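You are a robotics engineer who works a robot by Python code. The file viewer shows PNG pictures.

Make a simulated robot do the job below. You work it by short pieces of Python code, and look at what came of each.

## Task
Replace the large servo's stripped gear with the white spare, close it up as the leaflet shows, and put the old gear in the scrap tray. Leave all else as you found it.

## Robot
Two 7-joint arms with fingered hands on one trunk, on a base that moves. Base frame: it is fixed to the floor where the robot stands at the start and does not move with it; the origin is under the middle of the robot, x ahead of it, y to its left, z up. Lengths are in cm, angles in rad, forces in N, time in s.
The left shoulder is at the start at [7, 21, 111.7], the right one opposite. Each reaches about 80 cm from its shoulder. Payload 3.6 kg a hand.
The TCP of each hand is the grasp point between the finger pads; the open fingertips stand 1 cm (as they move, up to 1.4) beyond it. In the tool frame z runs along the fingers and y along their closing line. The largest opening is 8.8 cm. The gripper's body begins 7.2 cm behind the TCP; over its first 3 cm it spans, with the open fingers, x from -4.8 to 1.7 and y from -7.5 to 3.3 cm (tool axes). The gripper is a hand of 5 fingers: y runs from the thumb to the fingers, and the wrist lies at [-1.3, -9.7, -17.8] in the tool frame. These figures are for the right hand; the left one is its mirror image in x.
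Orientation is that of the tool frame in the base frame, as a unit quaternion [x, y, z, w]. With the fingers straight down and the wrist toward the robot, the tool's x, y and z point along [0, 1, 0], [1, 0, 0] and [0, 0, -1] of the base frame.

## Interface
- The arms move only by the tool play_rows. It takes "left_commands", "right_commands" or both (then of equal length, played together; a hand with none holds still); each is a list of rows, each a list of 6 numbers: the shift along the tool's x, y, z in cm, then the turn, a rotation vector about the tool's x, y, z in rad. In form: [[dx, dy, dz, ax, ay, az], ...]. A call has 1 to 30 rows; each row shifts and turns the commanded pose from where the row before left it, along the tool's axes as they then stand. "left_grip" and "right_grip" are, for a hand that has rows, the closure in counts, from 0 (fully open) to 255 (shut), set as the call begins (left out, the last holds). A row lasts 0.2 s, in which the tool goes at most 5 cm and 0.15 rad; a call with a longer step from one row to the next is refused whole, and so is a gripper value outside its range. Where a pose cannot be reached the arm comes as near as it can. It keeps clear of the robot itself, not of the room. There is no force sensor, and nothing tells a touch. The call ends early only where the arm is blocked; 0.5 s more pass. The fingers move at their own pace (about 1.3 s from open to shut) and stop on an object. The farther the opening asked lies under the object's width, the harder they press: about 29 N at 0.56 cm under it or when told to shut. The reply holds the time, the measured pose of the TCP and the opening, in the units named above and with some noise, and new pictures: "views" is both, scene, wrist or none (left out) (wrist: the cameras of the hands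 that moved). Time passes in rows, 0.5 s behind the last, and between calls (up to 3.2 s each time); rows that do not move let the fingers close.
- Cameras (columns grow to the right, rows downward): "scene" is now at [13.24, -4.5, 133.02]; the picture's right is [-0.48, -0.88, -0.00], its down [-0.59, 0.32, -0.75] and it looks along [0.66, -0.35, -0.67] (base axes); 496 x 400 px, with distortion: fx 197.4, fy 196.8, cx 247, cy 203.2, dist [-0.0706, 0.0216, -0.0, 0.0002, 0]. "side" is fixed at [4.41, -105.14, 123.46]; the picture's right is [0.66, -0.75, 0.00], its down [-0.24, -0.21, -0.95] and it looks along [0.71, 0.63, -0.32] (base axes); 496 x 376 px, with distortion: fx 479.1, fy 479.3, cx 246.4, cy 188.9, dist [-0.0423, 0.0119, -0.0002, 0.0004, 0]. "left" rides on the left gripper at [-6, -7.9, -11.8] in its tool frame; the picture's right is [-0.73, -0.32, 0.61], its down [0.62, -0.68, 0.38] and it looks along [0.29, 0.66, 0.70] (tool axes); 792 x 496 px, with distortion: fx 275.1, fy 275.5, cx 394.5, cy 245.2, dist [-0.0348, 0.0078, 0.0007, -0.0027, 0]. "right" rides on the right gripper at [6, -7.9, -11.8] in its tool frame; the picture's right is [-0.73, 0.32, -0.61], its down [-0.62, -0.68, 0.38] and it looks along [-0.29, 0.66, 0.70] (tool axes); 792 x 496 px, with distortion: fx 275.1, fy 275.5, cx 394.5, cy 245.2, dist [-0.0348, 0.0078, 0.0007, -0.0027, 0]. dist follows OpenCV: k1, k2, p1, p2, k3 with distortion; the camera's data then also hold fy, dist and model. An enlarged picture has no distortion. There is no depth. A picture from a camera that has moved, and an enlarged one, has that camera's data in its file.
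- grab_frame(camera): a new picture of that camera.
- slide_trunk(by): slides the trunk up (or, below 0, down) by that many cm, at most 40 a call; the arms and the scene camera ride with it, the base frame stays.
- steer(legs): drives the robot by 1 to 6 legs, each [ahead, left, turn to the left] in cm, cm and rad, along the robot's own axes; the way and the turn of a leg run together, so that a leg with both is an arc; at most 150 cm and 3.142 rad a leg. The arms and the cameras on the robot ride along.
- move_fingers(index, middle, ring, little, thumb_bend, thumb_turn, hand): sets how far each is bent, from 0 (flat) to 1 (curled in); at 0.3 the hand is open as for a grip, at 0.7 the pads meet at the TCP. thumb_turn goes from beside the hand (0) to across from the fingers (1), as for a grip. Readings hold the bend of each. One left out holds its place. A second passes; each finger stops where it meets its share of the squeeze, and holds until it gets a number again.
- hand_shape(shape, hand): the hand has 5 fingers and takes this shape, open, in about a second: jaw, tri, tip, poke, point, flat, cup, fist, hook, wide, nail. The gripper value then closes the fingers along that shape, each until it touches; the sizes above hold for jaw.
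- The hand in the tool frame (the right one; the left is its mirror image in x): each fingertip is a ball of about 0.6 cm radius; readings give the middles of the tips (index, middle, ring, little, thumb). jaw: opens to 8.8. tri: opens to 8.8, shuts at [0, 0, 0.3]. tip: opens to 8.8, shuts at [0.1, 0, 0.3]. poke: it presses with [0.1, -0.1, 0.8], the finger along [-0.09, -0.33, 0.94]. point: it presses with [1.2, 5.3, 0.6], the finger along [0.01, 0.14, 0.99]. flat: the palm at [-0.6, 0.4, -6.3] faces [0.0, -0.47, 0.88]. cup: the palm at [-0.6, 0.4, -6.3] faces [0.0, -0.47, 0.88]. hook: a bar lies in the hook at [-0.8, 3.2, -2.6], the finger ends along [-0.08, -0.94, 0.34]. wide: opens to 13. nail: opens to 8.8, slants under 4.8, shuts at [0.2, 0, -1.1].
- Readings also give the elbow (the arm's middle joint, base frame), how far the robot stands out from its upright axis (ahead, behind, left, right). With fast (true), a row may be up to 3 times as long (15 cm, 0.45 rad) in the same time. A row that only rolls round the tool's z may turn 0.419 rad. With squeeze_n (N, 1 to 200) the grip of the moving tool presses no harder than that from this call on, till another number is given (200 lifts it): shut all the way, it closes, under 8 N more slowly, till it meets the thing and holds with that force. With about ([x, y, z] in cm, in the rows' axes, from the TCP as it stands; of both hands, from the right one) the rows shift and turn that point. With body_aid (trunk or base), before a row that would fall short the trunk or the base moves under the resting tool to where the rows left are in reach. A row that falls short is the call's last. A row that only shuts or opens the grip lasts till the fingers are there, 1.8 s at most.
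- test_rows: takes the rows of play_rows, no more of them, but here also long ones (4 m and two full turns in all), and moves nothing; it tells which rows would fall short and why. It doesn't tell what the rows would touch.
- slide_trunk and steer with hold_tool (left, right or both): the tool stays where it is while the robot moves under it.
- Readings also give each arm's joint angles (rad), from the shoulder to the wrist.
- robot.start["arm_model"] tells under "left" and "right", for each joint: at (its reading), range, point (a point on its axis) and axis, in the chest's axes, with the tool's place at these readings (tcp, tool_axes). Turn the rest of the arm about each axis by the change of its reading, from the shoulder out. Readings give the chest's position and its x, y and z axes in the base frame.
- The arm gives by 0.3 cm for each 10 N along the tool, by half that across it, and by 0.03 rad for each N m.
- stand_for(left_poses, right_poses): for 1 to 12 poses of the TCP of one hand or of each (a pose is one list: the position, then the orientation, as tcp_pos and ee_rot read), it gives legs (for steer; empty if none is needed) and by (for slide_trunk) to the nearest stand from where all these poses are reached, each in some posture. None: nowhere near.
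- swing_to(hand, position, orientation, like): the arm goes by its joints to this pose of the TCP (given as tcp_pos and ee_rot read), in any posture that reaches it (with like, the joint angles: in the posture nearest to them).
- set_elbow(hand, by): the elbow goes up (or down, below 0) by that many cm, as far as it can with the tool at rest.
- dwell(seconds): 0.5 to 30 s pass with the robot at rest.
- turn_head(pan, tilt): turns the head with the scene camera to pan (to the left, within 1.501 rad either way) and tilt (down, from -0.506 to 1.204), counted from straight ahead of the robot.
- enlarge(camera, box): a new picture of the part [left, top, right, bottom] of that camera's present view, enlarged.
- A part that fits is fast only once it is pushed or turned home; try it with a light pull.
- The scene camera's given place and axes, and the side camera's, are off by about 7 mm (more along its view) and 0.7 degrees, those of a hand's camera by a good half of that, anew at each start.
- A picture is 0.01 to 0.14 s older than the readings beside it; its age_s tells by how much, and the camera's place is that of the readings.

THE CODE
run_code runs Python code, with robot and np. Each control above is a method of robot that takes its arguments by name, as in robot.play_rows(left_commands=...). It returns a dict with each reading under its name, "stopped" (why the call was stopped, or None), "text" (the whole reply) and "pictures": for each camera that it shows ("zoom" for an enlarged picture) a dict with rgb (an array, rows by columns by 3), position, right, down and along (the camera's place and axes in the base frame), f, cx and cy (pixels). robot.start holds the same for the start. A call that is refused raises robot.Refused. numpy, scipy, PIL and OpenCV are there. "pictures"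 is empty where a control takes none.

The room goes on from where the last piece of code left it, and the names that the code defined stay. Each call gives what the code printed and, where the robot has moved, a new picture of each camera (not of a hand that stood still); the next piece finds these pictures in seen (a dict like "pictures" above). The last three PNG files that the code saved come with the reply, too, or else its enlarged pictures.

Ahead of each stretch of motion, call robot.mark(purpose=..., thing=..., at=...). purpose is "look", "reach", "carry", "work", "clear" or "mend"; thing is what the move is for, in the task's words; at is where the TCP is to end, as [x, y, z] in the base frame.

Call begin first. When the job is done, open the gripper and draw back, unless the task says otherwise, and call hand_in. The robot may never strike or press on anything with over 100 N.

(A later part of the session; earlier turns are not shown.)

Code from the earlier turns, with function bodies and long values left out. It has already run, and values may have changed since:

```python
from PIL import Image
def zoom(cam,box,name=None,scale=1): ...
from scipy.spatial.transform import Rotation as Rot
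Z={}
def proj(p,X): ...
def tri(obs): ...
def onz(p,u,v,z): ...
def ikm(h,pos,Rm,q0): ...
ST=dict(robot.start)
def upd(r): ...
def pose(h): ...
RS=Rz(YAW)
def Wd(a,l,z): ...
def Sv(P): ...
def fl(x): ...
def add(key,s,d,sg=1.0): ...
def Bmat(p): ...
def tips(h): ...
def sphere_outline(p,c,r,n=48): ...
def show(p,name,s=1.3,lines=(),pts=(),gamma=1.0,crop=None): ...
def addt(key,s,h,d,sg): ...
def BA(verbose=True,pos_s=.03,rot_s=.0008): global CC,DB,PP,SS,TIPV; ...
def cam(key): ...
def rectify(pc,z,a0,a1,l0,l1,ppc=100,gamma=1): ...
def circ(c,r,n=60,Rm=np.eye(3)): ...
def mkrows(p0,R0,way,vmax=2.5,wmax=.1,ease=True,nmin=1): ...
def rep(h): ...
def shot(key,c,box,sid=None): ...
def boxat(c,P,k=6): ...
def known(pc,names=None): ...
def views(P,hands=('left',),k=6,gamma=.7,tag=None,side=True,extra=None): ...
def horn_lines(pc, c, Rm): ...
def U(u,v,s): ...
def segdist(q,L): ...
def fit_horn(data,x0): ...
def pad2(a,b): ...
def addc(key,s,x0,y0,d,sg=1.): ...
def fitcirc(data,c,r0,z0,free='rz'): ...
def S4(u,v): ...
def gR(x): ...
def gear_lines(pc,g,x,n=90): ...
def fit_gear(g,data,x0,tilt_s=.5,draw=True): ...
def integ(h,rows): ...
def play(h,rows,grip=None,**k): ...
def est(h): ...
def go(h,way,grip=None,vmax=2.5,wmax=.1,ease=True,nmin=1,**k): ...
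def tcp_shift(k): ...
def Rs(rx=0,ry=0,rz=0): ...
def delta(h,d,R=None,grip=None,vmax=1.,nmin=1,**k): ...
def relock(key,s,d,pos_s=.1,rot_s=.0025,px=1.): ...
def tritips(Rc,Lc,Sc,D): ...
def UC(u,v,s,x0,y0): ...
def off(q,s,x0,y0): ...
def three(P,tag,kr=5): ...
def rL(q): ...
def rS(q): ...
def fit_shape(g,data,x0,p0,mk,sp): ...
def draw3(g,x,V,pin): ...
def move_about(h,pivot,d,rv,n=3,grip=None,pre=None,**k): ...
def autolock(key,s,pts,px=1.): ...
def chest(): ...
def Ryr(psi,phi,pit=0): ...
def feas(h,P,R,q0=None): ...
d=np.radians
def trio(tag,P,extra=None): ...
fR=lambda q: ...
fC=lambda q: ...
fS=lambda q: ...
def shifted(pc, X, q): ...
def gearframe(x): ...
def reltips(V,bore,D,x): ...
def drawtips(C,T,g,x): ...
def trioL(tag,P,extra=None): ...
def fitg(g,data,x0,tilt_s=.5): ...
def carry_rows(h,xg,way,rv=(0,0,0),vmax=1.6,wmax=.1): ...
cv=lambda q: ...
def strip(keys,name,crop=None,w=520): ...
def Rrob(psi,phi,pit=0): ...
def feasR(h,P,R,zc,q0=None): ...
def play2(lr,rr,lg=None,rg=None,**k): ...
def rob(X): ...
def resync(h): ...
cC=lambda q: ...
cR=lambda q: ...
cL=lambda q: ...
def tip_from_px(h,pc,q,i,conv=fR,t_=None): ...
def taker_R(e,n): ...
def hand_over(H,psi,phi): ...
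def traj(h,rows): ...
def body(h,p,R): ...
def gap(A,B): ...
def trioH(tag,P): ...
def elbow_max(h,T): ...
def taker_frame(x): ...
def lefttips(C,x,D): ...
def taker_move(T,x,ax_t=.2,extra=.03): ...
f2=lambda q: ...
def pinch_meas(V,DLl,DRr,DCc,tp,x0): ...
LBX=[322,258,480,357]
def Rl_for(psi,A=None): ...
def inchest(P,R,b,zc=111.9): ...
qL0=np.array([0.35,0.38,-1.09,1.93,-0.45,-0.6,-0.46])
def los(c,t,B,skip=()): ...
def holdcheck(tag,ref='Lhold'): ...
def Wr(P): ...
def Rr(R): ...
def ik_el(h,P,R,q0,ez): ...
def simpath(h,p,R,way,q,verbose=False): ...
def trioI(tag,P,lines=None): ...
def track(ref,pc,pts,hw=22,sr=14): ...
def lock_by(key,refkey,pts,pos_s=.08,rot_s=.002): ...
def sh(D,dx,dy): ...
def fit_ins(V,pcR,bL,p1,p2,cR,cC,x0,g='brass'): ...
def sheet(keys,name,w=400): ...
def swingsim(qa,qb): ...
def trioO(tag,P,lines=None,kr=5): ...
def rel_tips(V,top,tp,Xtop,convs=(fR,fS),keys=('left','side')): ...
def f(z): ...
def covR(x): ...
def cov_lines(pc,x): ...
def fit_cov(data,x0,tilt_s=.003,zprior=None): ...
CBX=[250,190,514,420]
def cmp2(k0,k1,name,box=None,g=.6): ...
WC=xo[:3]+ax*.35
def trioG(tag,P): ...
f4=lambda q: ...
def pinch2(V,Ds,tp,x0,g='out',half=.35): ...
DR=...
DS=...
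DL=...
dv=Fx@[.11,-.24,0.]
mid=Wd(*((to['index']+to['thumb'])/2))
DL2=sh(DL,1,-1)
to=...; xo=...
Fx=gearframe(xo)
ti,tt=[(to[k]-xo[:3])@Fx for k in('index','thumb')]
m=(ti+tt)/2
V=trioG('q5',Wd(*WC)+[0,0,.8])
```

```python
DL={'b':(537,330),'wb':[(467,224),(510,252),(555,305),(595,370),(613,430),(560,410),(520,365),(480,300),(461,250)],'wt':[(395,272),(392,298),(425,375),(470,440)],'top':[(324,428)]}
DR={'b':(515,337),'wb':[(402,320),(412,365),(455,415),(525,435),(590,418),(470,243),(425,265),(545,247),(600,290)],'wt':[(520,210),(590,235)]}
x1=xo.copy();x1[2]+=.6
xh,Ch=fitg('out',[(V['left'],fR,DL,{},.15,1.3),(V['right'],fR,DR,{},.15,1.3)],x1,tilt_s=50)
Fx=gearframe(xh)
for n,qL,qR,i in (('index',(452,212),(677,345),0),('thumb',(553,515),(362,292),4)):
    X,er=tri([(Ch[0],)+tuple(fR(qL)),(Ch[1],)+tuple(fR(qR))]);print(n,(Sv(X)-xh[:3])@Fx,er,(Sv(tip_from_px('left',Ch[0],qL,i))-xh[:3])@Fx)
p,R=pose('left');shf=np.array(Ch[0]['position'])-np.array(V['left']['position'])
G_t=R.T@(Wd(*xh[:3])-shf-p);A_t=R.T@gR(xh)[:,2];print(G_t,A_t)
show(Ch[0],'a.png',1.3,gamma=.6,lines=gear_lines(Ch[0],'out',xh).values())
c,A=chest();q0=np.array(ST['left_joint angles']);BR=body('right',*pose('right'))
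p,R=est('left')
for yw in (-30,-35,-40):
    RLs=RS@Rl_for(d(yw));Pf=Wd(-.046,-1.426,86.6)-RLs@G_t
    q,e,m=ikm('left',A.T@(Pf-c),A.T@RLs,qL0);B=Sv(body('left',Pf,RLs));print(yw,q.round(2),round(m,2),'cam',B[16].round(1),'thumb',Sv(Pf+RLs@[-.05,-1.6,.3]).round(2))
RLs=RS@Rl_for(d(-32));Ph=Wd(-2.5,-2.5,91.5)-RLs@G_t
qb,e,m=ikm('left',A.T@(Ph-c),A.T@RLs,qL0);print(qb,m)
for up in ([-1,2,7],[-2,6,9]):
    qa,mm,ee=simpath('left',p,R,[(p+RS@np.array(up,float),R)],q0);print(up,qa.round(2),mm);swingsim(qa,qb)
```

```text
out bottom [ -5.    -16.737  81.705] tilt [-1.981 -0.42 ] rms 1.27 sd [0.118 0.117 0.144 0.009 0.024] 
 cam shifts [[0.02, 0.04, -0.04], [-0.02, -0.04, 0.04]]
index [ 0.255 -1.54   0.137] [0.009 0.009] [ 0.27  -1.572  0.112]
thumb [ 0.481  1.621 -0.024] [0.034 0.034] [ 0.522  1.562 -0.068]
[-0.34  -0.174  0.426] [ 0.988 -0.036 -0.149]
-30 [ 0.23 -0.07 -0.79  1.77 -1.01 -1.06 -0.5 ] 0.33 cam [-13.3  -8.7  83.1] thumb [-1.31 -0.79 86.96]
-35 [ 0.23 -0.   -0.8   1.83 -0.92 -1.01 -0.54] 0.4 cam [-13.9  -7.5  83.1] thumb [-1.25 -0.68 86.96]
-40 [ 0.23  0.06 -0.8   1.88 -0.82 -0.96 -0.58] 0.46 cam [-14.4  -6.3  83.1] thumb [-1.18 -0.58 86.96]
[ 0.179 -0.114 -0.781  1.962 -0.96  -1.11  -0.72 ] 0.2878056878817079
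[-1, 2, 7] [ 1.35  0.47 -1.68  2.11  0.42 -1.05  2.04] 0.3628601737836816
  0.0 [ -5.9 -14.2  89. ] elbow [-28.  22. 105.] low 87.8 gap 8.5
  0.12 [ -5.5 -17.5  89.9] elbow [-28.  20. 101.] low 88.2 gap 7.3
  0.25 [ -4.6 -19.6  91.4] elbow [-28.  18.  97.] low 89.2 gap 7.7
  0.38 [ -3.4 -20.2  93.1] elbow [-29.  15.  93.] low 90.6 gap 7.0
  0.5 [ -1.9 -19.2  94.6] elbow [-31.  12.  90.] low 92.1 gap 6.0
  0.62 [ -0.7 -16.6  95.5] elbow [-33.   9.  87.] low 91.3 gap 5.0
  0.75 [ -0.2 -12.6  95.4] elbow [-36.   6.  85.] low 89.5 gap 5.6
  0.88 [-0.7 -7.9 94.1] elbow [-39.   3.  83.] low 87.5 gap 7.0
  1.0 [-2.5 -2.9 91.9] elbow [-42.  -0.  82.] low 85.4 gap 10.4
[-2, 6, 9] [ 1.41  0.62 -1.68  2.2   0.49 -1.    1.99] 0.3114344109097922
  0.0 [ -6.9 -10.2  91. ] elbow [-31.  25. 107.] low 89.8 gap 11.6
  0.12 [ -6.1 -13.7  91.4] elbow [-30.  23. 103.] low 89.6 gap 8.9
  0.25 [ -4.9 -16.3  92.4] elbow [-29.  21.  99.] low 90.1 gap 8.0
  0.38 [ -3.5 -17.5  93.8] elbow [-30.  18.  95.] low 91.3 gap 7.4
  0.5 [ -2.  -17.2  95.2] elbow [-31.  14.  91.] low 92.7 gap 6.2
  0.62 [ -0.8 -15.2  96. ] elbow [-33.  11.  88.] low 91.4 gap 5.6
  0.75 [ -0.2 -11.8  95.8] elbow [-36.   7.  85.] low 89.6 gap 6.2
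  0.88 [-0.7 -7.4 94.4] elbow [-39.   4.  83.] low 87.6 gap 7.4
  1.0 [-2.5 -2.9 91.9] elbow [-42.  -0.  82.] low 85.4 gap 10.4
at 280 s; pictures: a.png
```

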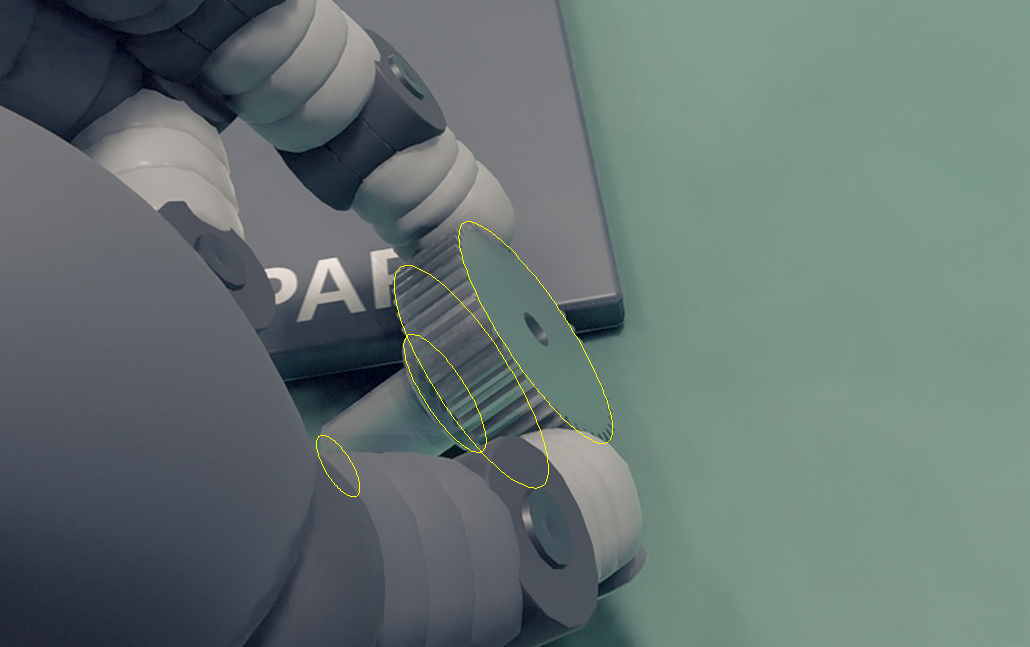

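```python
RLs=RS@Rl_for(d(-36));Ph=Wd(-2.,-2.,91.)-RLs@G_t
qb,e,m=ikm('left',A.T@(Ph-c),A.T@RLs,qL0)
qb,e,m=ik_el('left',A.T@(Ph-c),A.T@RLs,qb,-28.);print(qb,e,m)
p,R=est('left')
qa,mm,ee=simpath('left',p,R,[(p+RS@np.array([-1,2,7.]),R)],q0);swingsim(qa,qb)
robot.mark(purpose='mend',thing='output gear',at=fl(Ph))
go('left',[(p+RS@np.array([-.2,.2,2.5]),R),(p+RS@np.array([-1,2,7.]),R)],vmax=1.8)
holdcheck('oc2','Ohold');Image.open('a.png').save('b.png')
a_=np.asarray(Z['oc2']['rgb']).astype(float)
if ST['left_grip_width']>1.5:
    r=upd(robot.swing_to(hand='left',position=fl(Ph),orientation=[float(x) for x in Rot.from_matrix(RLs).as_quat()],like=[float(x) for x in qb]));resync('left');rep('left');rep('right')
    holdcheck('oc3','Ohold')
```

```text
[ 0.372  0.107 -0.946  1.987 -0.784 -1.25  -0.55 ] 6.437598421607937e-13 0.16408797439204825
  0.0 [ -5.9 -14.2  89. ] elbow [-28.  22. 105.] low 87.8 gap 8.5
  0.12 [ -5.2 -15.8  89.3] elbow [-28.  21. 102.] low 87.7 gap 7.2
  0.25 [ -4.2 -16.6  90. ] elbow [-28.  19.  98.] low 87.9 gap 6.6
  0.38 [ -3.  -16.4  90.8] elbow [-29.  17.  95.] low 88.5 gap 5.9
  0.5 [ -1.8 -15.2  91.6] elbow [-31.  16.  92.] low 89.3 gap 5.2
  0.62 [ -0.9 -13.1  92.2] elbow [-32.  14.  90.] low 89.3 gap 5.1
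  0.75 [ -0.5 -10.   92.4] elbow [-34.  12.  87.] low 87.6 gap 5.9
  0.88 [-0.8 -6.3 92.2] elbow [-37.  10.  85.] low 86.2 gap 7.5
  1.0 [-2.1 -2.4 91.4] elbow [-39.   8.  84.] low 84.9 gap 10.7
left t 281.6 tcp [ -5.946 -14.222  88.99 ] rot [-0.59  -0.154  0.179] w 1.79 q [1.354, 0.471, -1.688, 2.122, 0.417, -1.058, 2.044]
   tips [[-0.09, 1.47, 0.34], [0.67, -0.32, -4.37], [2.07, -0.44, -5.15], [3.08, -0.67, -5.44], [-0.05, -1.56, 0.25]] [0.62, 0.96, 0.99, 0.99, 0.62, 1.0]
   tipsS [[-4.44, -14.17, 88.9], [-7.19, -11.39, 92.17], [-7.41, -14.73, 88.67]]
   meas-cmd [-0.103 -0.081  0.047  0.002  0.003 -0.004] mean [-0.081 -0.038  0.045  0.     0.001 -0.002]
Traceback (most recent call last):
  File "code222", line 11, in <module>
    r=upd(robot.swing_to(hand='left',position=fl(Ph),orientation=[float(x) for x in Rot.from_matrix(RLs).as_quat()],like=[float(x) for x in qb]));resync('left');rep('left');rep('right')
          ~~~~~~~~~~~~~~^^^^^^^^^^^^^^^^^^^^^^^^^^^^^^^^^^^^^^^^^^^^^^^^^^^^^^^^^^^^^^^^^^^^^^^^^^^^^^^^^^^^^^^^^^^^^^^^^^^^^^^^^^^^^^^^^^^^^^^^
Refused: it found no way there; nothing moved
at 282 s; pictures: scene, left, side, a.png, b.png
```

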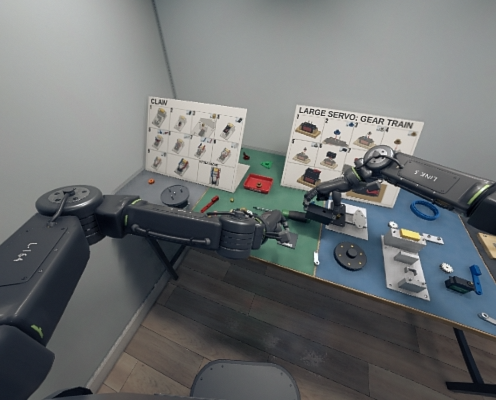

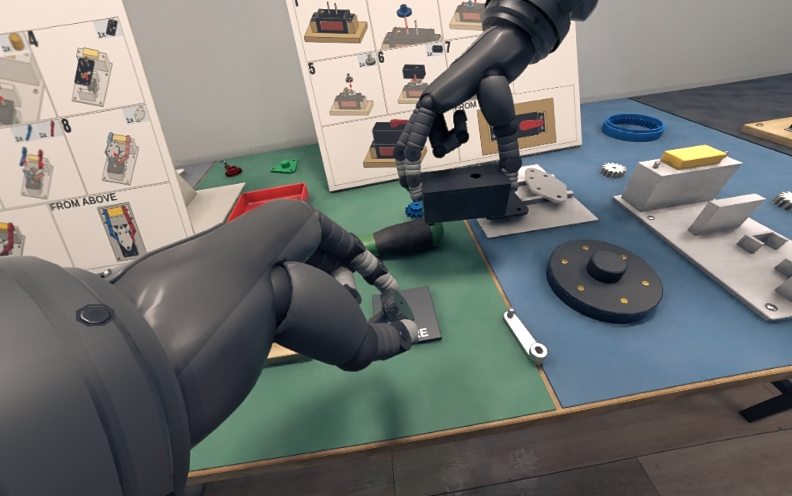

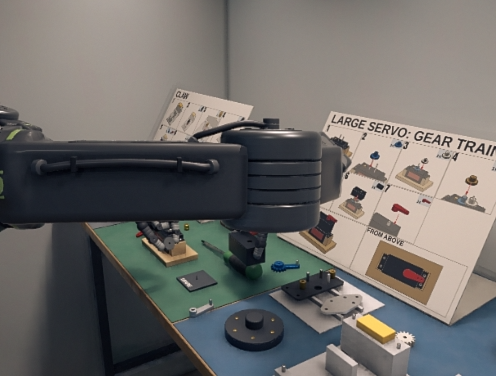

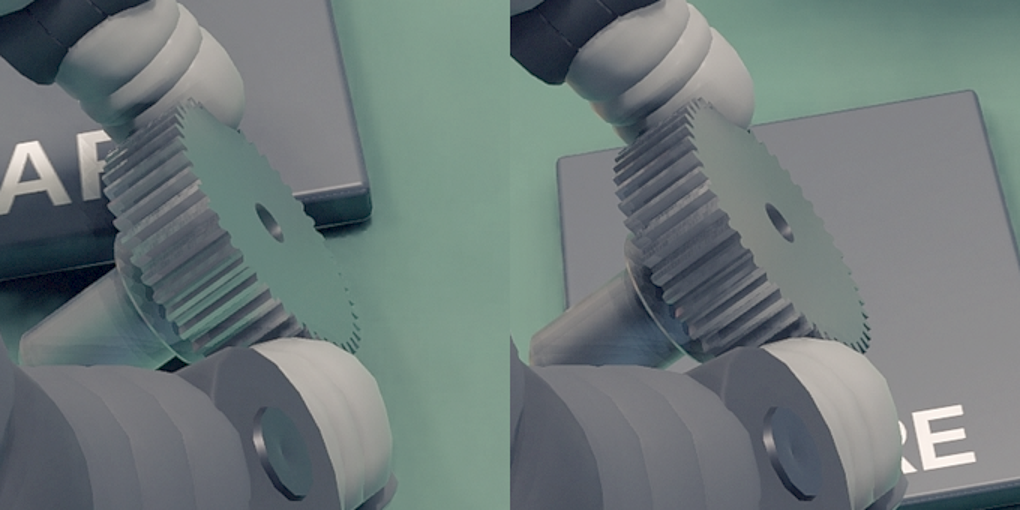

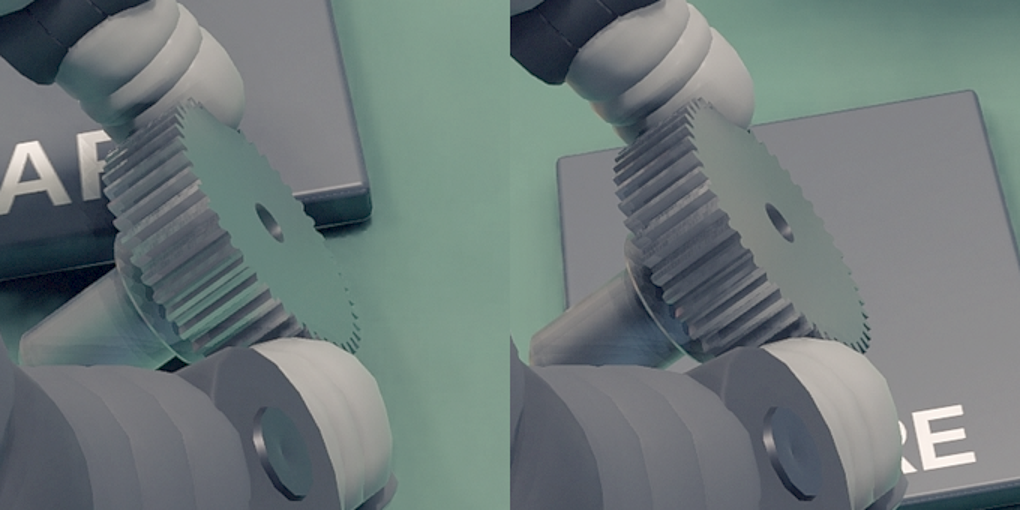

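```python
qa=np.array(ST['left_joint angles']);c,A=chest();done=False
for yw,G,ez in ((-41,(-2.,-.5,91.),-27.),(-45,(-2.,0,91.),-26.),(-50,(-2.,1,91.),-25.)):
    RLs=RS@Rl_for(d(yw));Ph=Wd(*G)-RLs@G_t
    qb,e,m=ikm('left',A.T@(Ph-c),A.T@RLs,qL0);qb,e,m=ik_el('left',A.T@(Ph-c),A.T@RLs,qb,ez);print(yw,qb.round(2),round(m,2));swingsim(qa,qb)
    robot.mark(purpose='mend',thing='output gear',at=fl(Ph))
    try:
        r=upd(robot.swing_to(hand='left',position=fl(Ph),orientation=[float(x) for x in Rot.from_matrix(RLs).as_quat()],like=[float(x) for x in qb]));done=True;break
    except robot.Refused as ex: print('refused',ex)
if done:
    resync('left');rep('left');rep('right');holdcheck('oc3','Ohold')
```

```text
-41 [ 0.42  0.24 -0.97  2.05 -0.66 -1.21 -0.52] 0.2
  0.0 [ -6.3 -14.1  89.1] elbow [-28.  22. 105.] low 87.9 gap 8.8
  0.12 [ -5.7 -15.2  89.4] elbow [-28.  21. 102.] low 87.7 gap 7.8
  0.25 [ -4.8 -15.5  89.8] elbow [-29.  20.  99.] low 87.8 gap 7.2
  0.38 [ -3.7 -15.   90.4] elbow [-30.  19.  96.] low 88.2 gap 6.7
  0.5 [ -2.5 -13.6  91. ] elbow [-31.  18.  93.] low 88.8 gap 6.2
  0.62 [ -1.6 -11.3  91.5] elbow [-33.  16.  91.] low 89.2 gap 6.3
  0.75 [-1.1 -8.3 91.8] elbow [-35.  15.  88.] low 87.5 gap 7.3
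  0.88 [-1.2 -4.7 91.8] elbow [-37.  13.  86.] low 86.0 gap 9.0
  1.0 [-2.1 -0.9 91.4] elbow [-39.  12.  85.] low 84.9 gap 12.1
refused it found no way there; nothing moved
-45 [ 0.46  0.33 -1.    2.09 -0.57 -1.17 -0.49] 0.25
  0.0 [ -6.3 -14.1  89.1] elbow [-28.  22. 105.] low 87.9 gap 8.8
  0.12 [ -5.8 -14.9  89.3] elbow [-28.  22. 102.] low 87.6 gap 8.0
  0.25 [ -5.  -14.9  89.6] elbow [-29.  21.  99.] low 87.6 gap 7.5
  0.38 [ -4.  -14.2  90.1] elbow [-30.  20.  97.] low 87.9 gap 7.0
  0.5 [ -2.9 -12.6  90.6] elbow [-32.  19.  94.] low 88.3 gap 6.7
  0.62 [ -2.  -10.4  91. ] elbow [-33.  18.  92.] low 88.9 gap 7.0
  0.75 [-1.5 -7.5 91.3] elbow [-35.  17.  89.] low 87.3 gap 8.1
  0.88 [-1.5 -4.1 91.5] elbow [-37.  16.  87.] low 85.9 gap 9.8
  1.0 [-2.1 -0.4 91.4] elbow [-39.  15.  86.] low 84.9 gap 12.7
refused it found no way there; nothing moved
-50 [ 0.47  0.42 -0.99  2.13 -0.48 -1.07 -0.48] 0.34
  0.0 [ -6.3 -14.1  89.1] elbow [-28.  22. 105.] low 87.9 gap 8.8
  0.12 [ -5.9 -14.6  89.3] elbow [-29.  22. 102.] low 87.7 gap 8.2
  0.25 [ -5.2 -14.4  89.6] elbow [-30.  21. 100.] low 87.6 gap 7.8
  0.38 [ -4.3 -13.5  89.9] elbow [-31.  21.  97.] low 87.8 gap 7.5
  0.5 [ -3.3 -11.8  90.3] elbow [-32.  20.  94.] low 88.1 gap 7.4
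  0.62 [-2.4 -9.4 90.7] elbow [-34.  20.  92.] low 88.7 gap 7.8
  0.75 [-1.8 -6.4 91.1] elbow [-36.  19.  90.] low 87.3 gap 9.1
  0.88 [-1.7 -3.  91.3] elbow [-38.  18.  88.] low 85.8 gap 10.9
  1.0 [-2.2  0.6 91.4] elbow [-40.  17.  87.] low 84.9 gap 13.7
left t 284.3 tcp [-2.126  0.681 91.44 ] rot [ 1.341 -0.588 -0.745] w 1.78 q [0.756, 0.546, -1.288, 2.142, -0.45, -1.211, -0.202]
   tips [[-0.15, 1.48, 0.35], [0.67, -0.32, -4.37], [2.07, -0.44, -5.15], [3.08, -0.67, -5.44], [-0.09, -1.58, 0.24]] [0.62, 0.96, 0.99, 0.99, 0.62, 1.0]
   tipsS [[-0.93, -0.24, 91.18], [-5.53, -1.83, 92.76], [-2.97, 2.04, 91.38]]
right t 284.3 tcp [  5.558 -21.371  88.82 ] rot [0.317 0.278 1.422] w 6.85 q [1.552, 0.833, -1.758, 1.312, -0.796, 1.124, 2.365]
   tips [[0.68, 3.77, 0.41], [-0.83, 3.85, 0.36], [-2.15, -0.4, -5.56], [-3.09, -0.5, -5.98], [-0.18, -4.17, 0.26]] [0.41, 0.41, 1.0, 1.0, 0.38, 0.99]
   tipsS [[5.27, -17.53, 88.7], [6.68, -17.64, 88.17], [5.09, -25.51, 88.51]]
at 284 s; pictures: scene, left, side, a.png
```

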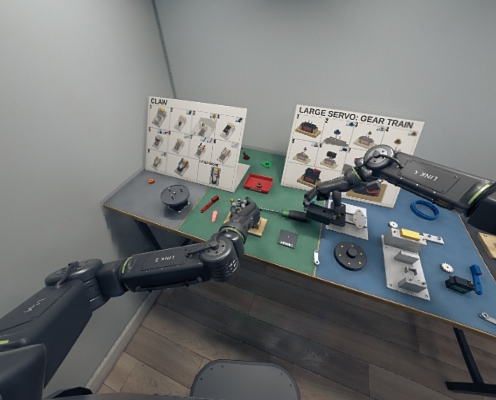

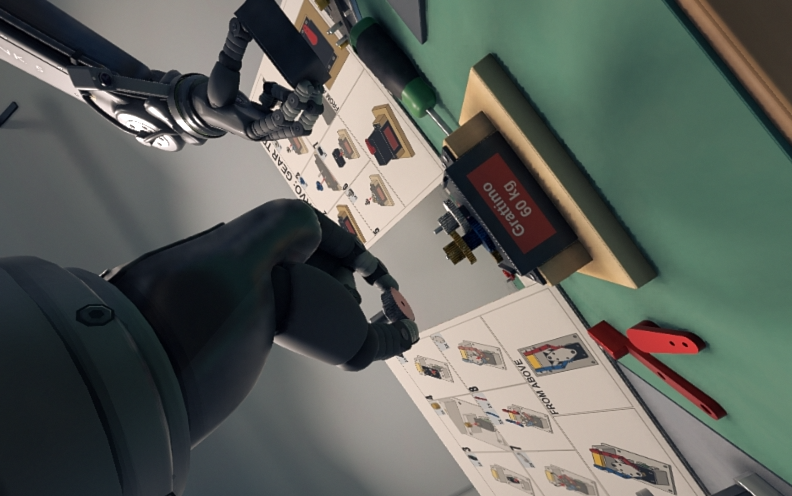

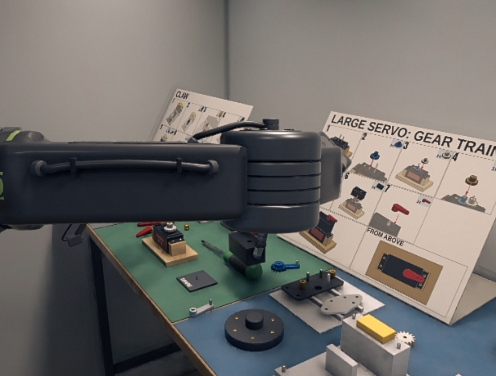

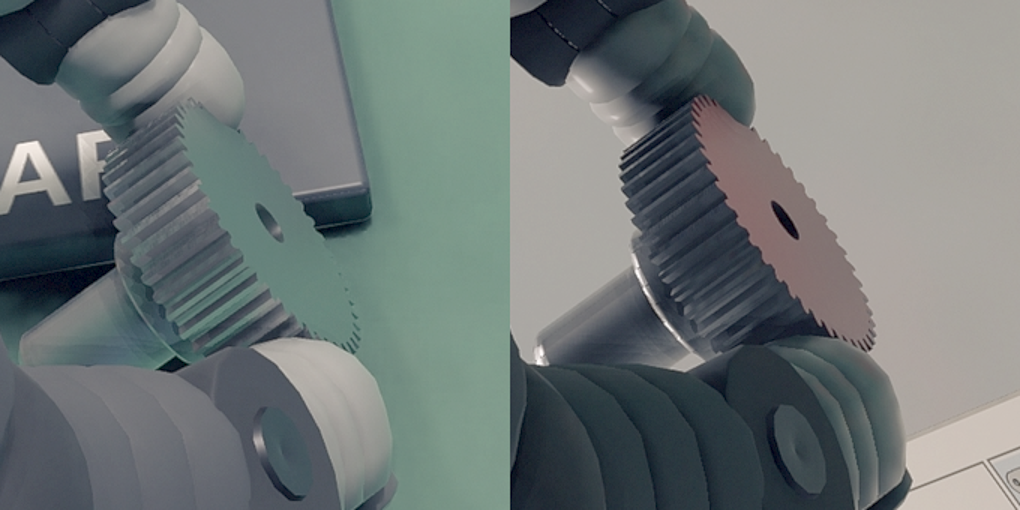

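```python
Z['Ohold2']=Z['oc3']
PRv=Wd(8.5,-6,88.4);RRv=Ryr(d(90),d(22))
rows=mkrows(*est('right'),[(PRv,RRv)],vmax=2.4)
t=robot.test_rows(right_commands=rows)['text'];print(len(rows),t)
RLs=RS@Rl_for(d(-38));Pf=Wd(-.046,-1.426,86.7)-RLs@G_t
print(min(gap(body('right',*a),body('left',*pose('left'))) for a in traj('right',rows)),gap(body('right',PRv,RRv),body('left',Pf,RLs)))
rl=mkrows(*est('left'),[(Pf+[0,0,2.5],RLs),(Pf,RLs)],vmax=1.2);print(robot.test_rows(left_commands=rl)['text'])
if 'fall short' not in t:
    robot.mark(purpose='carry',thing='cover',at=fl(PRv))
    play('right',rows)
    pc=shot('uR','right',boxat('right',PP['pin2']+[0,0,-1.8],3.5));show(pc,'a.png',1.3,gamma=.7,pts=known(pc))
    Z['Ch2']=zoom('right',CBX);cmp2('Ch1','Ch2','b.png')
```

```text
9 every row is in reach
right fingertips at the last pose, as now bent (base frame): [[67.5, -36.3, 88.3], [68.9, -36.6, 87.7], [71.0, -41.6, 92.7], [72.1, -42.0, 92.7], [66.2, -44.2, 88.1]]
7.681512809757379 5.071804234000984
every row is in reach
left fingertips at the last pose, as now bent (base frame): [[61.1, -35.0, 86.9], [56.5, -36.4, 88.4], [56.0, -36.5, 89.9], [55.7, -36.5, 91.0], [59.3, -32.6, 87.0]]
right t 286.7 tcp [ 8.594 -5.729 88.41 ] rot [0.297 0.298 1.549] w 6.81 q [1.487, 0.204, -1.696, 0.572, -0.752, 1.316, 2.217]
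   tips [[0.68, 3.77, 0.41], [-0.83, 3.85, 0.36], [-2.15, -0.4, -5.56], [-3.09, -0.5, -5.98], [-0.18, -4.17, 0.26]] [0.41, 0.41, 1.0, 1.0, 0.38, 0.99]
   tipsS [[7.82, -1.96, 88.28], [9.24, -1.88, 87.77], [8.66, -9.9, 88.1]]
   meas-cmd [ 0.192  0.371 -0.079 -0.002 -0.002 -0.003] mean [ 0.091  0.138 -0.07  -0.001  0.002 -0.002]
at 287 s; pictures: scene, right, side, a.png, b.png
```

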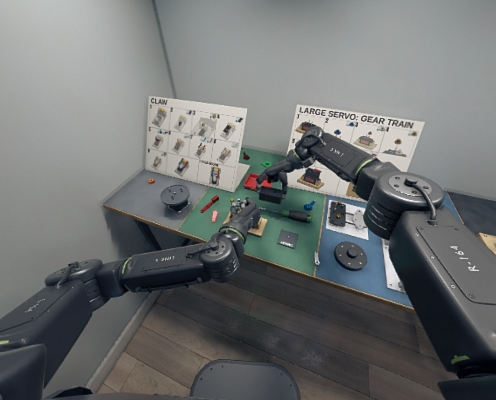

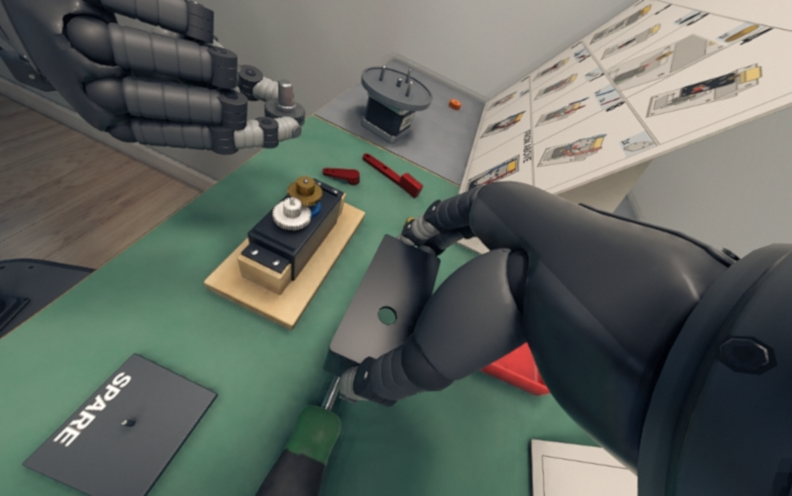

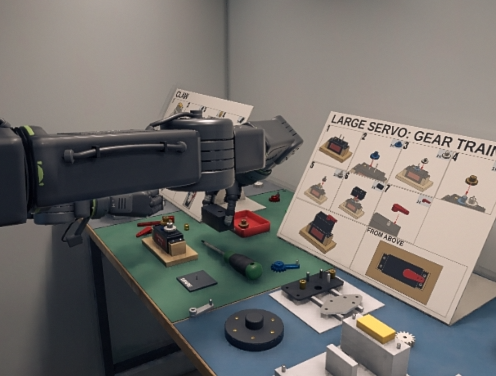

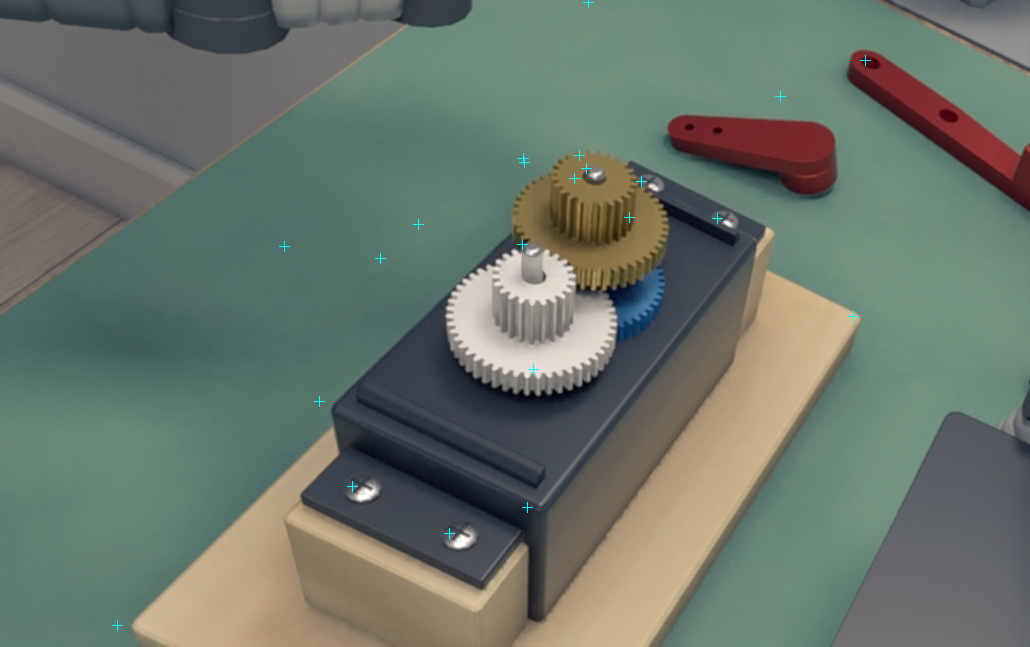

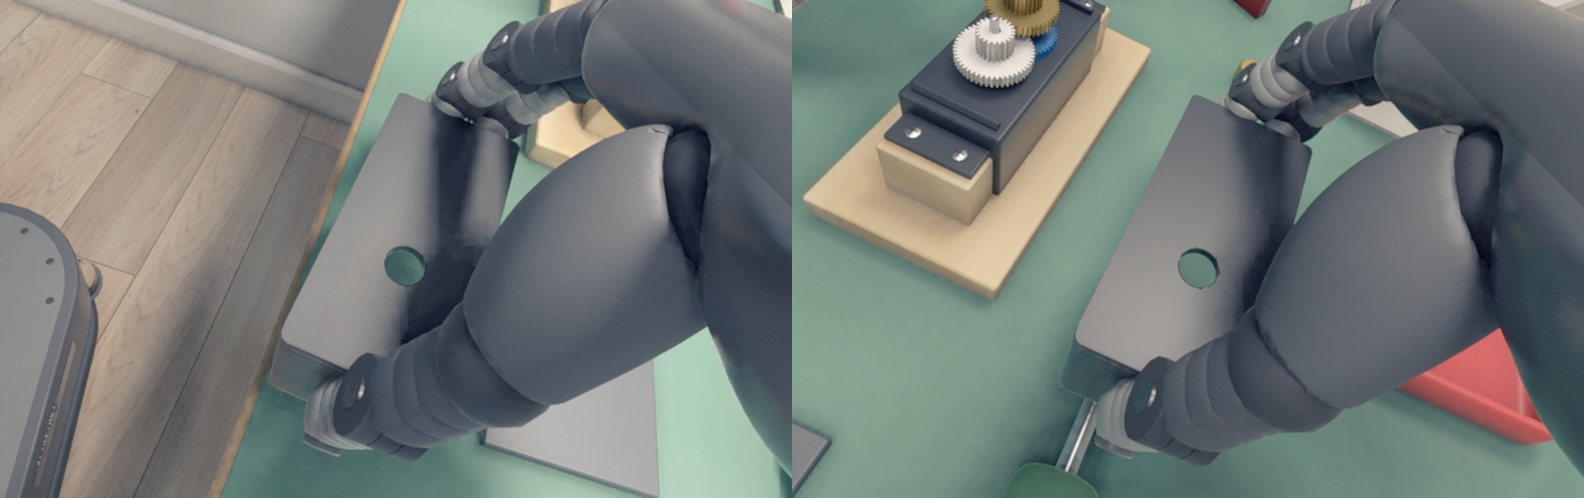

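```python
ref=relock('uR',1.3,{'pin1':(595,174),'pin2':(531,249),'scrFR':(363,487),'scrBR':(460,533),'scrFL':(651,183),'scrBL':(726,219)})
RP3={'brd':onz(ref,*U(858,316,1.3),81.05),'hole':onz(ref,*U(869,62,1.3),80.44),'deck':onz(ref,*U(762,232,1.3),84.2),'hub':onz(ref,*U(810,175,1.3),80.3),'scrFR':PP['scrFR'],'scrBR':PP['scrBR'],'scrBL':PP['scrBL'],'rim':onz(ref,*U(540,480,1.3),84.9),'c2':onz(ref,*U(483,585,1.3),84.0)}
G0=Wd(-.046,-1.426,88.1);P0=G0-RLs@G_t
rows=mkrows(*est('left'),[(P0+[0,0,1.5],RLs),(P0,RLs)],vmax=1.1)
t=robot.test_rows(left_commands=rows)['text'];print(len(rows),t)
def trioJ(tag,P):
    o={}
    o['left']=pc=shot(tag+'left','left',boxat('left',P,6));show(pc,'a.png',1.3,gamma=.6,pts=known(pc))
    shot(tag+'rightw','right',boxat('right',P+[0,0,-1.8],3.5));pc=lock_by(tag+'rightw','uR',RP3)
    o['right']=pc=shot(tag+'right','right',boxat('right',P+[0,0,.6],6),sid=tag+'rightw');show(pc,'b.png',1.3,gamma=.7,pts=known(pc))
    o['scene']=pc=shot(tag+'scene','scene',boxat('scene',P,6));show(pc,'c.png',3,gamma=.6,crop=(90,60,410,330),pts=known(pc))
    return o
if 'fall short' not in t:
    robot.mark(purpose='carry',thing='output gear',at=fl(P0-[0,0,1.4]))
    play('left',rows)
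    V=trioJ('j1',PP['pin2'])
```

```text
uR res [ 0.6 -1.8  0.9 -0.9  0.1  0.2 -0.   1.  -1.   0.4 -1.   1.3] shift [-0.083 -0.079  0.08 ] [-2.476  1.283  2.44 ]
6 every row is in reach
left fingertips at the last pose, as now bent (base frame): [[61.1, -35.0, 88.3], [56.5, -36.4, 89.8], [56.0, -36.5, 91.3], [55.7, -36.6, 92.4], [59.3, -32.6, 88.4]]
left t 288.5 tcp [-0.151 -1.981 88.4  ] rot [ 1.376 -0.447 -0.571] w 1.78 q [0.592, 0.26, -1.178, 1.901, -0.679, -1.311, -0.267]
   tips [[-0.15, 1.48, 0.35], [0.67, -0.32, -4.37], [2.07, -0.44, -5.15], [3.08, -0.67, -5.44], [-0.09, -1.58, 0.24]] [0.62, 0.96, 0.99, 0.99, 0.62, 1.0]
   tipsS [[1.21, -2.64, 88.15], [-2.98, -5.13, 89.72], [-1.26, -0.83, 88.33]]
   meas-cmd [-0.026 -0.147 -0.093 -0.001 -0.003 -0.002] mean [-0.013 -0.074 -0.047 -0.001 -0.002 -0.001]
j1rightw ['brd', 'hole', 'deck', 'hub', 'scrFR', 'scrBR', 'scrBL', 'rim', 'c2'] res px [ 0.1 -0.1 -0.1 -0.  -0.1 -0.1  0.1  0.  -0.4  0.4  0.2 -0.2 -0.   0.3  0.2 -0.5 -0.1  0.1] dx [ 0.015 -0.022 -0.017 -0.     0.    -0.001]
at 288 s; pictures: scene, left, side, a.png, b.png, c.png
```

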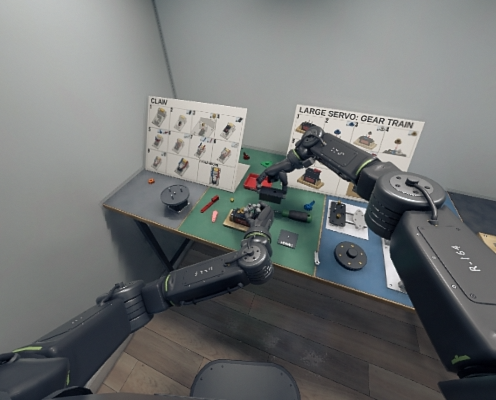

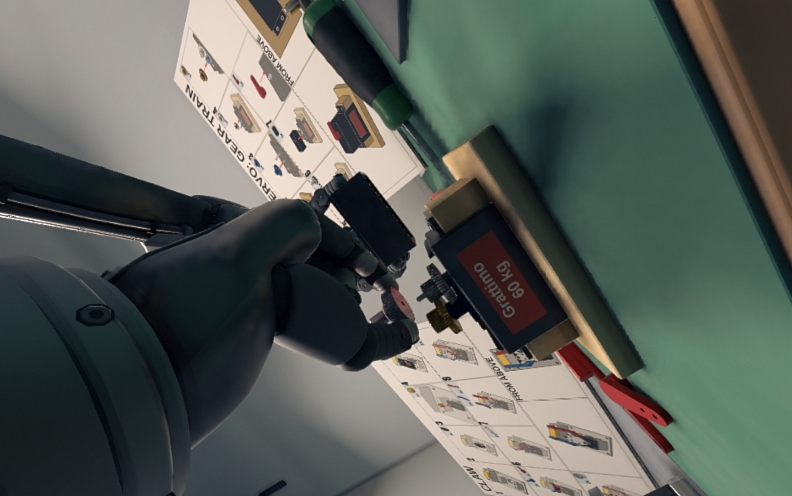

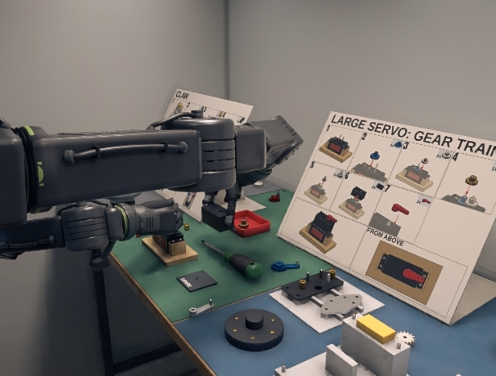

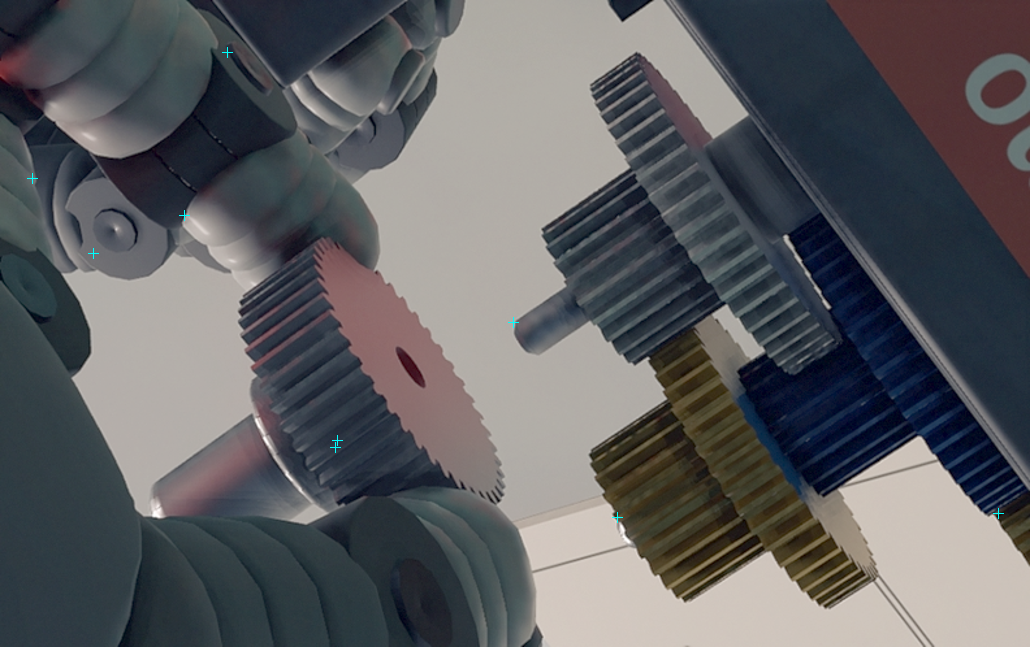

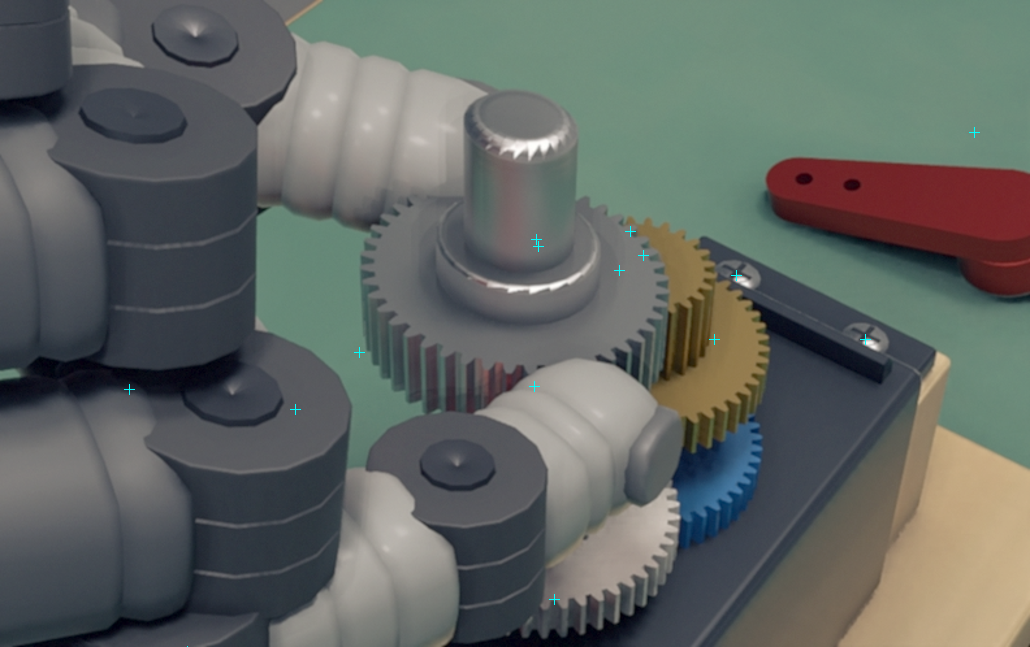

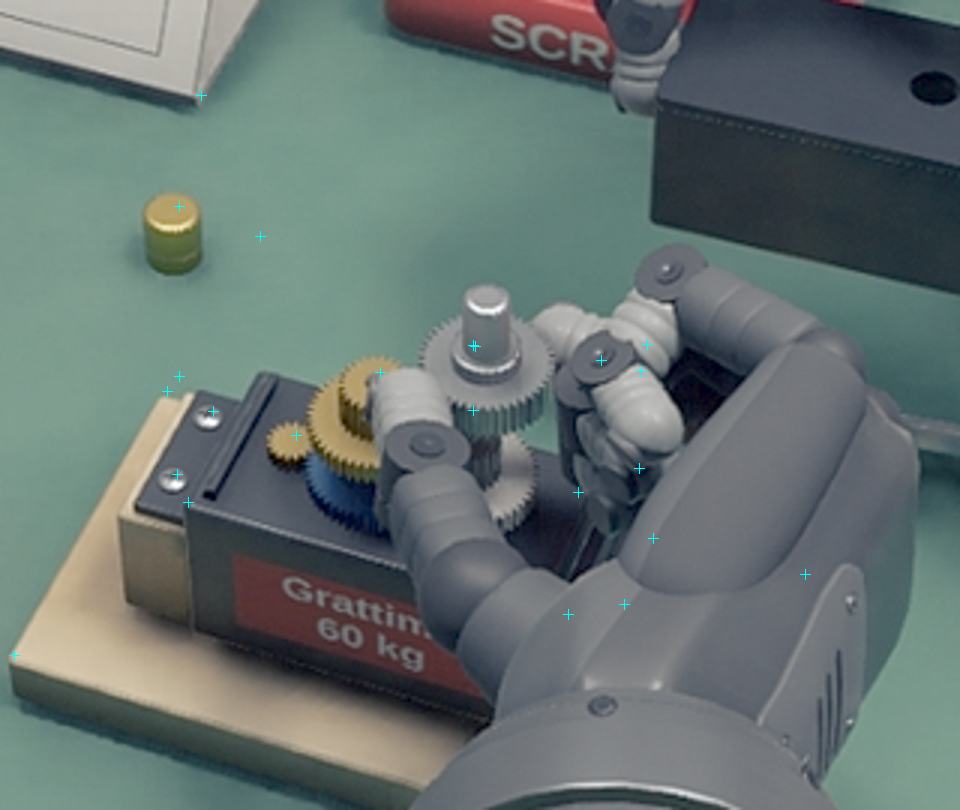

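```python
DLo={'b':(411,367),'wb':[(325,238),(370,270),(420,330),(470,410),(503,485),(498,503),(460,485),(410,438),(365,378),(330,305),(317,265)],'wt':[(243,300),(243,335),(280,425),(325,490)],'top':[(153,495)],'ct':[(252,385),(262,425),(300,490)]}
DRo={'c':(520,116),'wt':[(362,262),(375,228),(415,200),(372,305),(420,345),(490,365),(668,290),(655,248),(605,207)],'ct':[(438,240),(450,268),(520,292),(580,275),(598,245)],'wb':[(368,350),(400,390),(440,412)]}
def fitJ(V,DL_,lm,DR_,cC,x0):
    x_,C=fitg('out',[(V['left'],fR,DL_,lm,.15,1.5),(V['right'],fR,DR_,{},.015,1.5),(V['scene'],fC,{'c':cC},{'scrBL':(208,417),'scrFL':(173,479)},.4,1.5)],x0)
    print('to pin',Sv(PP['pin2'])-x_[:3])
    for pc,nm in zip(C,'ab'): show(pc,nm+'.png',1.3,gamma=.6,lines=list(gear_lines(pc,'out',x_).values())+[proj(pc,np.array([PP[k]+[0,0,z] for z in(-.6,0)])) for k in('pin1','pin2')],pts=[proj(pc,PP[k]) for k in ('pin1','pin2')])
    return x_,C
xg,Cg=fitJ(V,DLo,{'pin2':(522,340),'pin1':(626,535)},DRo,(486,298),np.array([0,-1.5,88,0,0.]))
```

```text
out bottom [-0.009 -1.715 87.891] tilt [-0.011 -0.016] rms 1.1 sd [0.017 0.011 0.01  0.006 0.006] 
 cam shifts [[0.0, -0.15, -0.03], [0.01, -0.01, -0.01], [0.13, -0.04, 0.02]]
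to pin [-0.036  0.29  -0.793]
at 288 s; pictures: a.png, b.png
```

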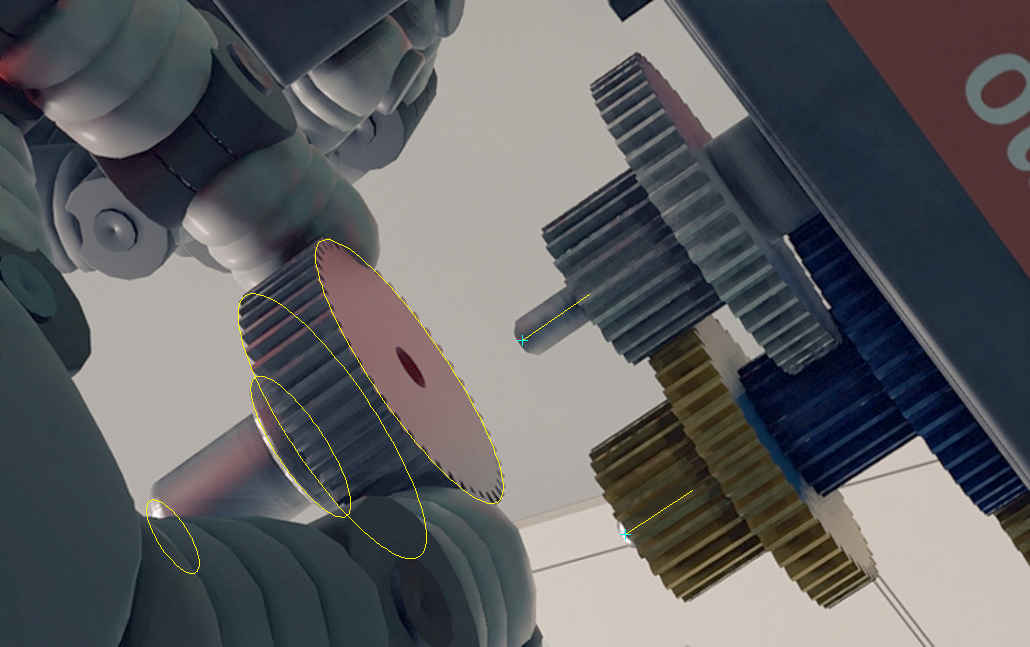

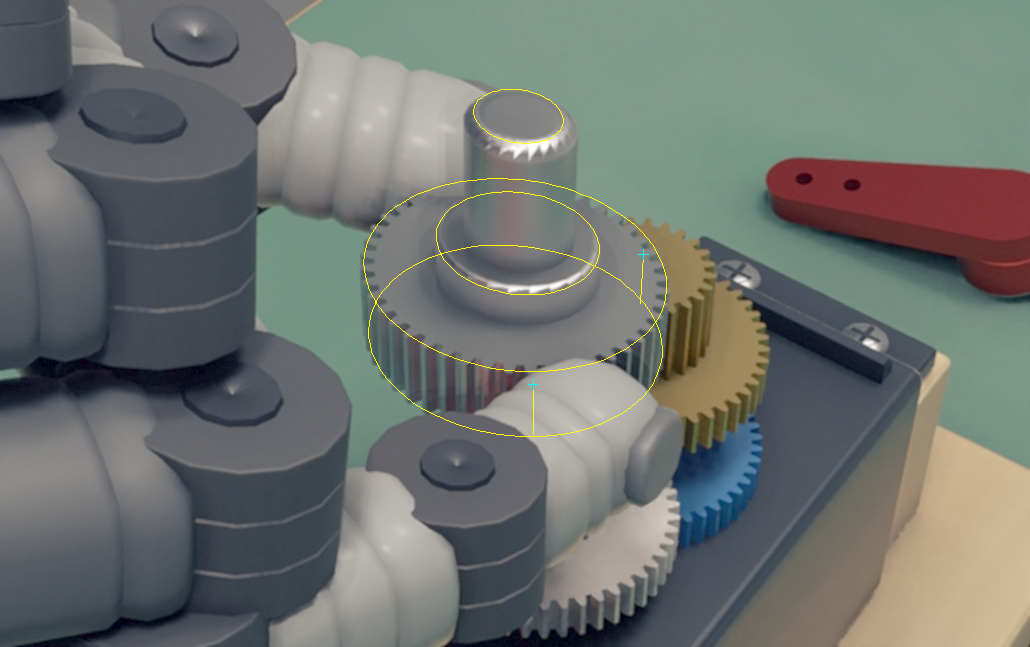

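```python
delta('left',[-.04,.28,-.48],nmin=3)
V=trioJ('j2',PP['pin2'])
```

```text
left t 289.4 tcp [-0.12 -1.64 88.09] rot [ 1.377 -0.447 -0.573] w 1.78 q [0.501, 0.232, -1.093, 1.894, -0.726, -1.239, -0.326]
   tips [[-0.15, 1.48, 0.35], [0.67, -0.32, -4.37], [2.07, -0.44, -5.15], [3.08, -0.67, -5.44], [-0.09, -1.58, 0.24]] [0.62, 0.96, 0.99, 0.99, 0.62, 1.0]
   tipsS [[1.24, -2.3, 87.84], [-2.95, -4.79, 89.41], [-1.22, -0.48, 88.02]]
   meas-cmd [ 0.046 -0.087  0.076 -0.    -0.002 -0.004] mean [ 0.007 -0.078 -0.006 -0.001 -0.002 -0.002]
j2rightw ['brd', 'hole', 'deck', 'hub', 'scrFR', 'scrBR', 'scrBL', 'rim', 'c2'] res px [ 0.  -0.1  0.2  0.  -0.2  0.1 -0.   0.  -0.4  0.5  0.1 -0.1 -0.1 -0.1  0.3 -0.2  0.  -0.1] dx [ 0.011 -0.003 -0.013 -0.     0.    -0.001]
at 289 s; pictures: scene, left, side, a.png, b.png, c.png
```

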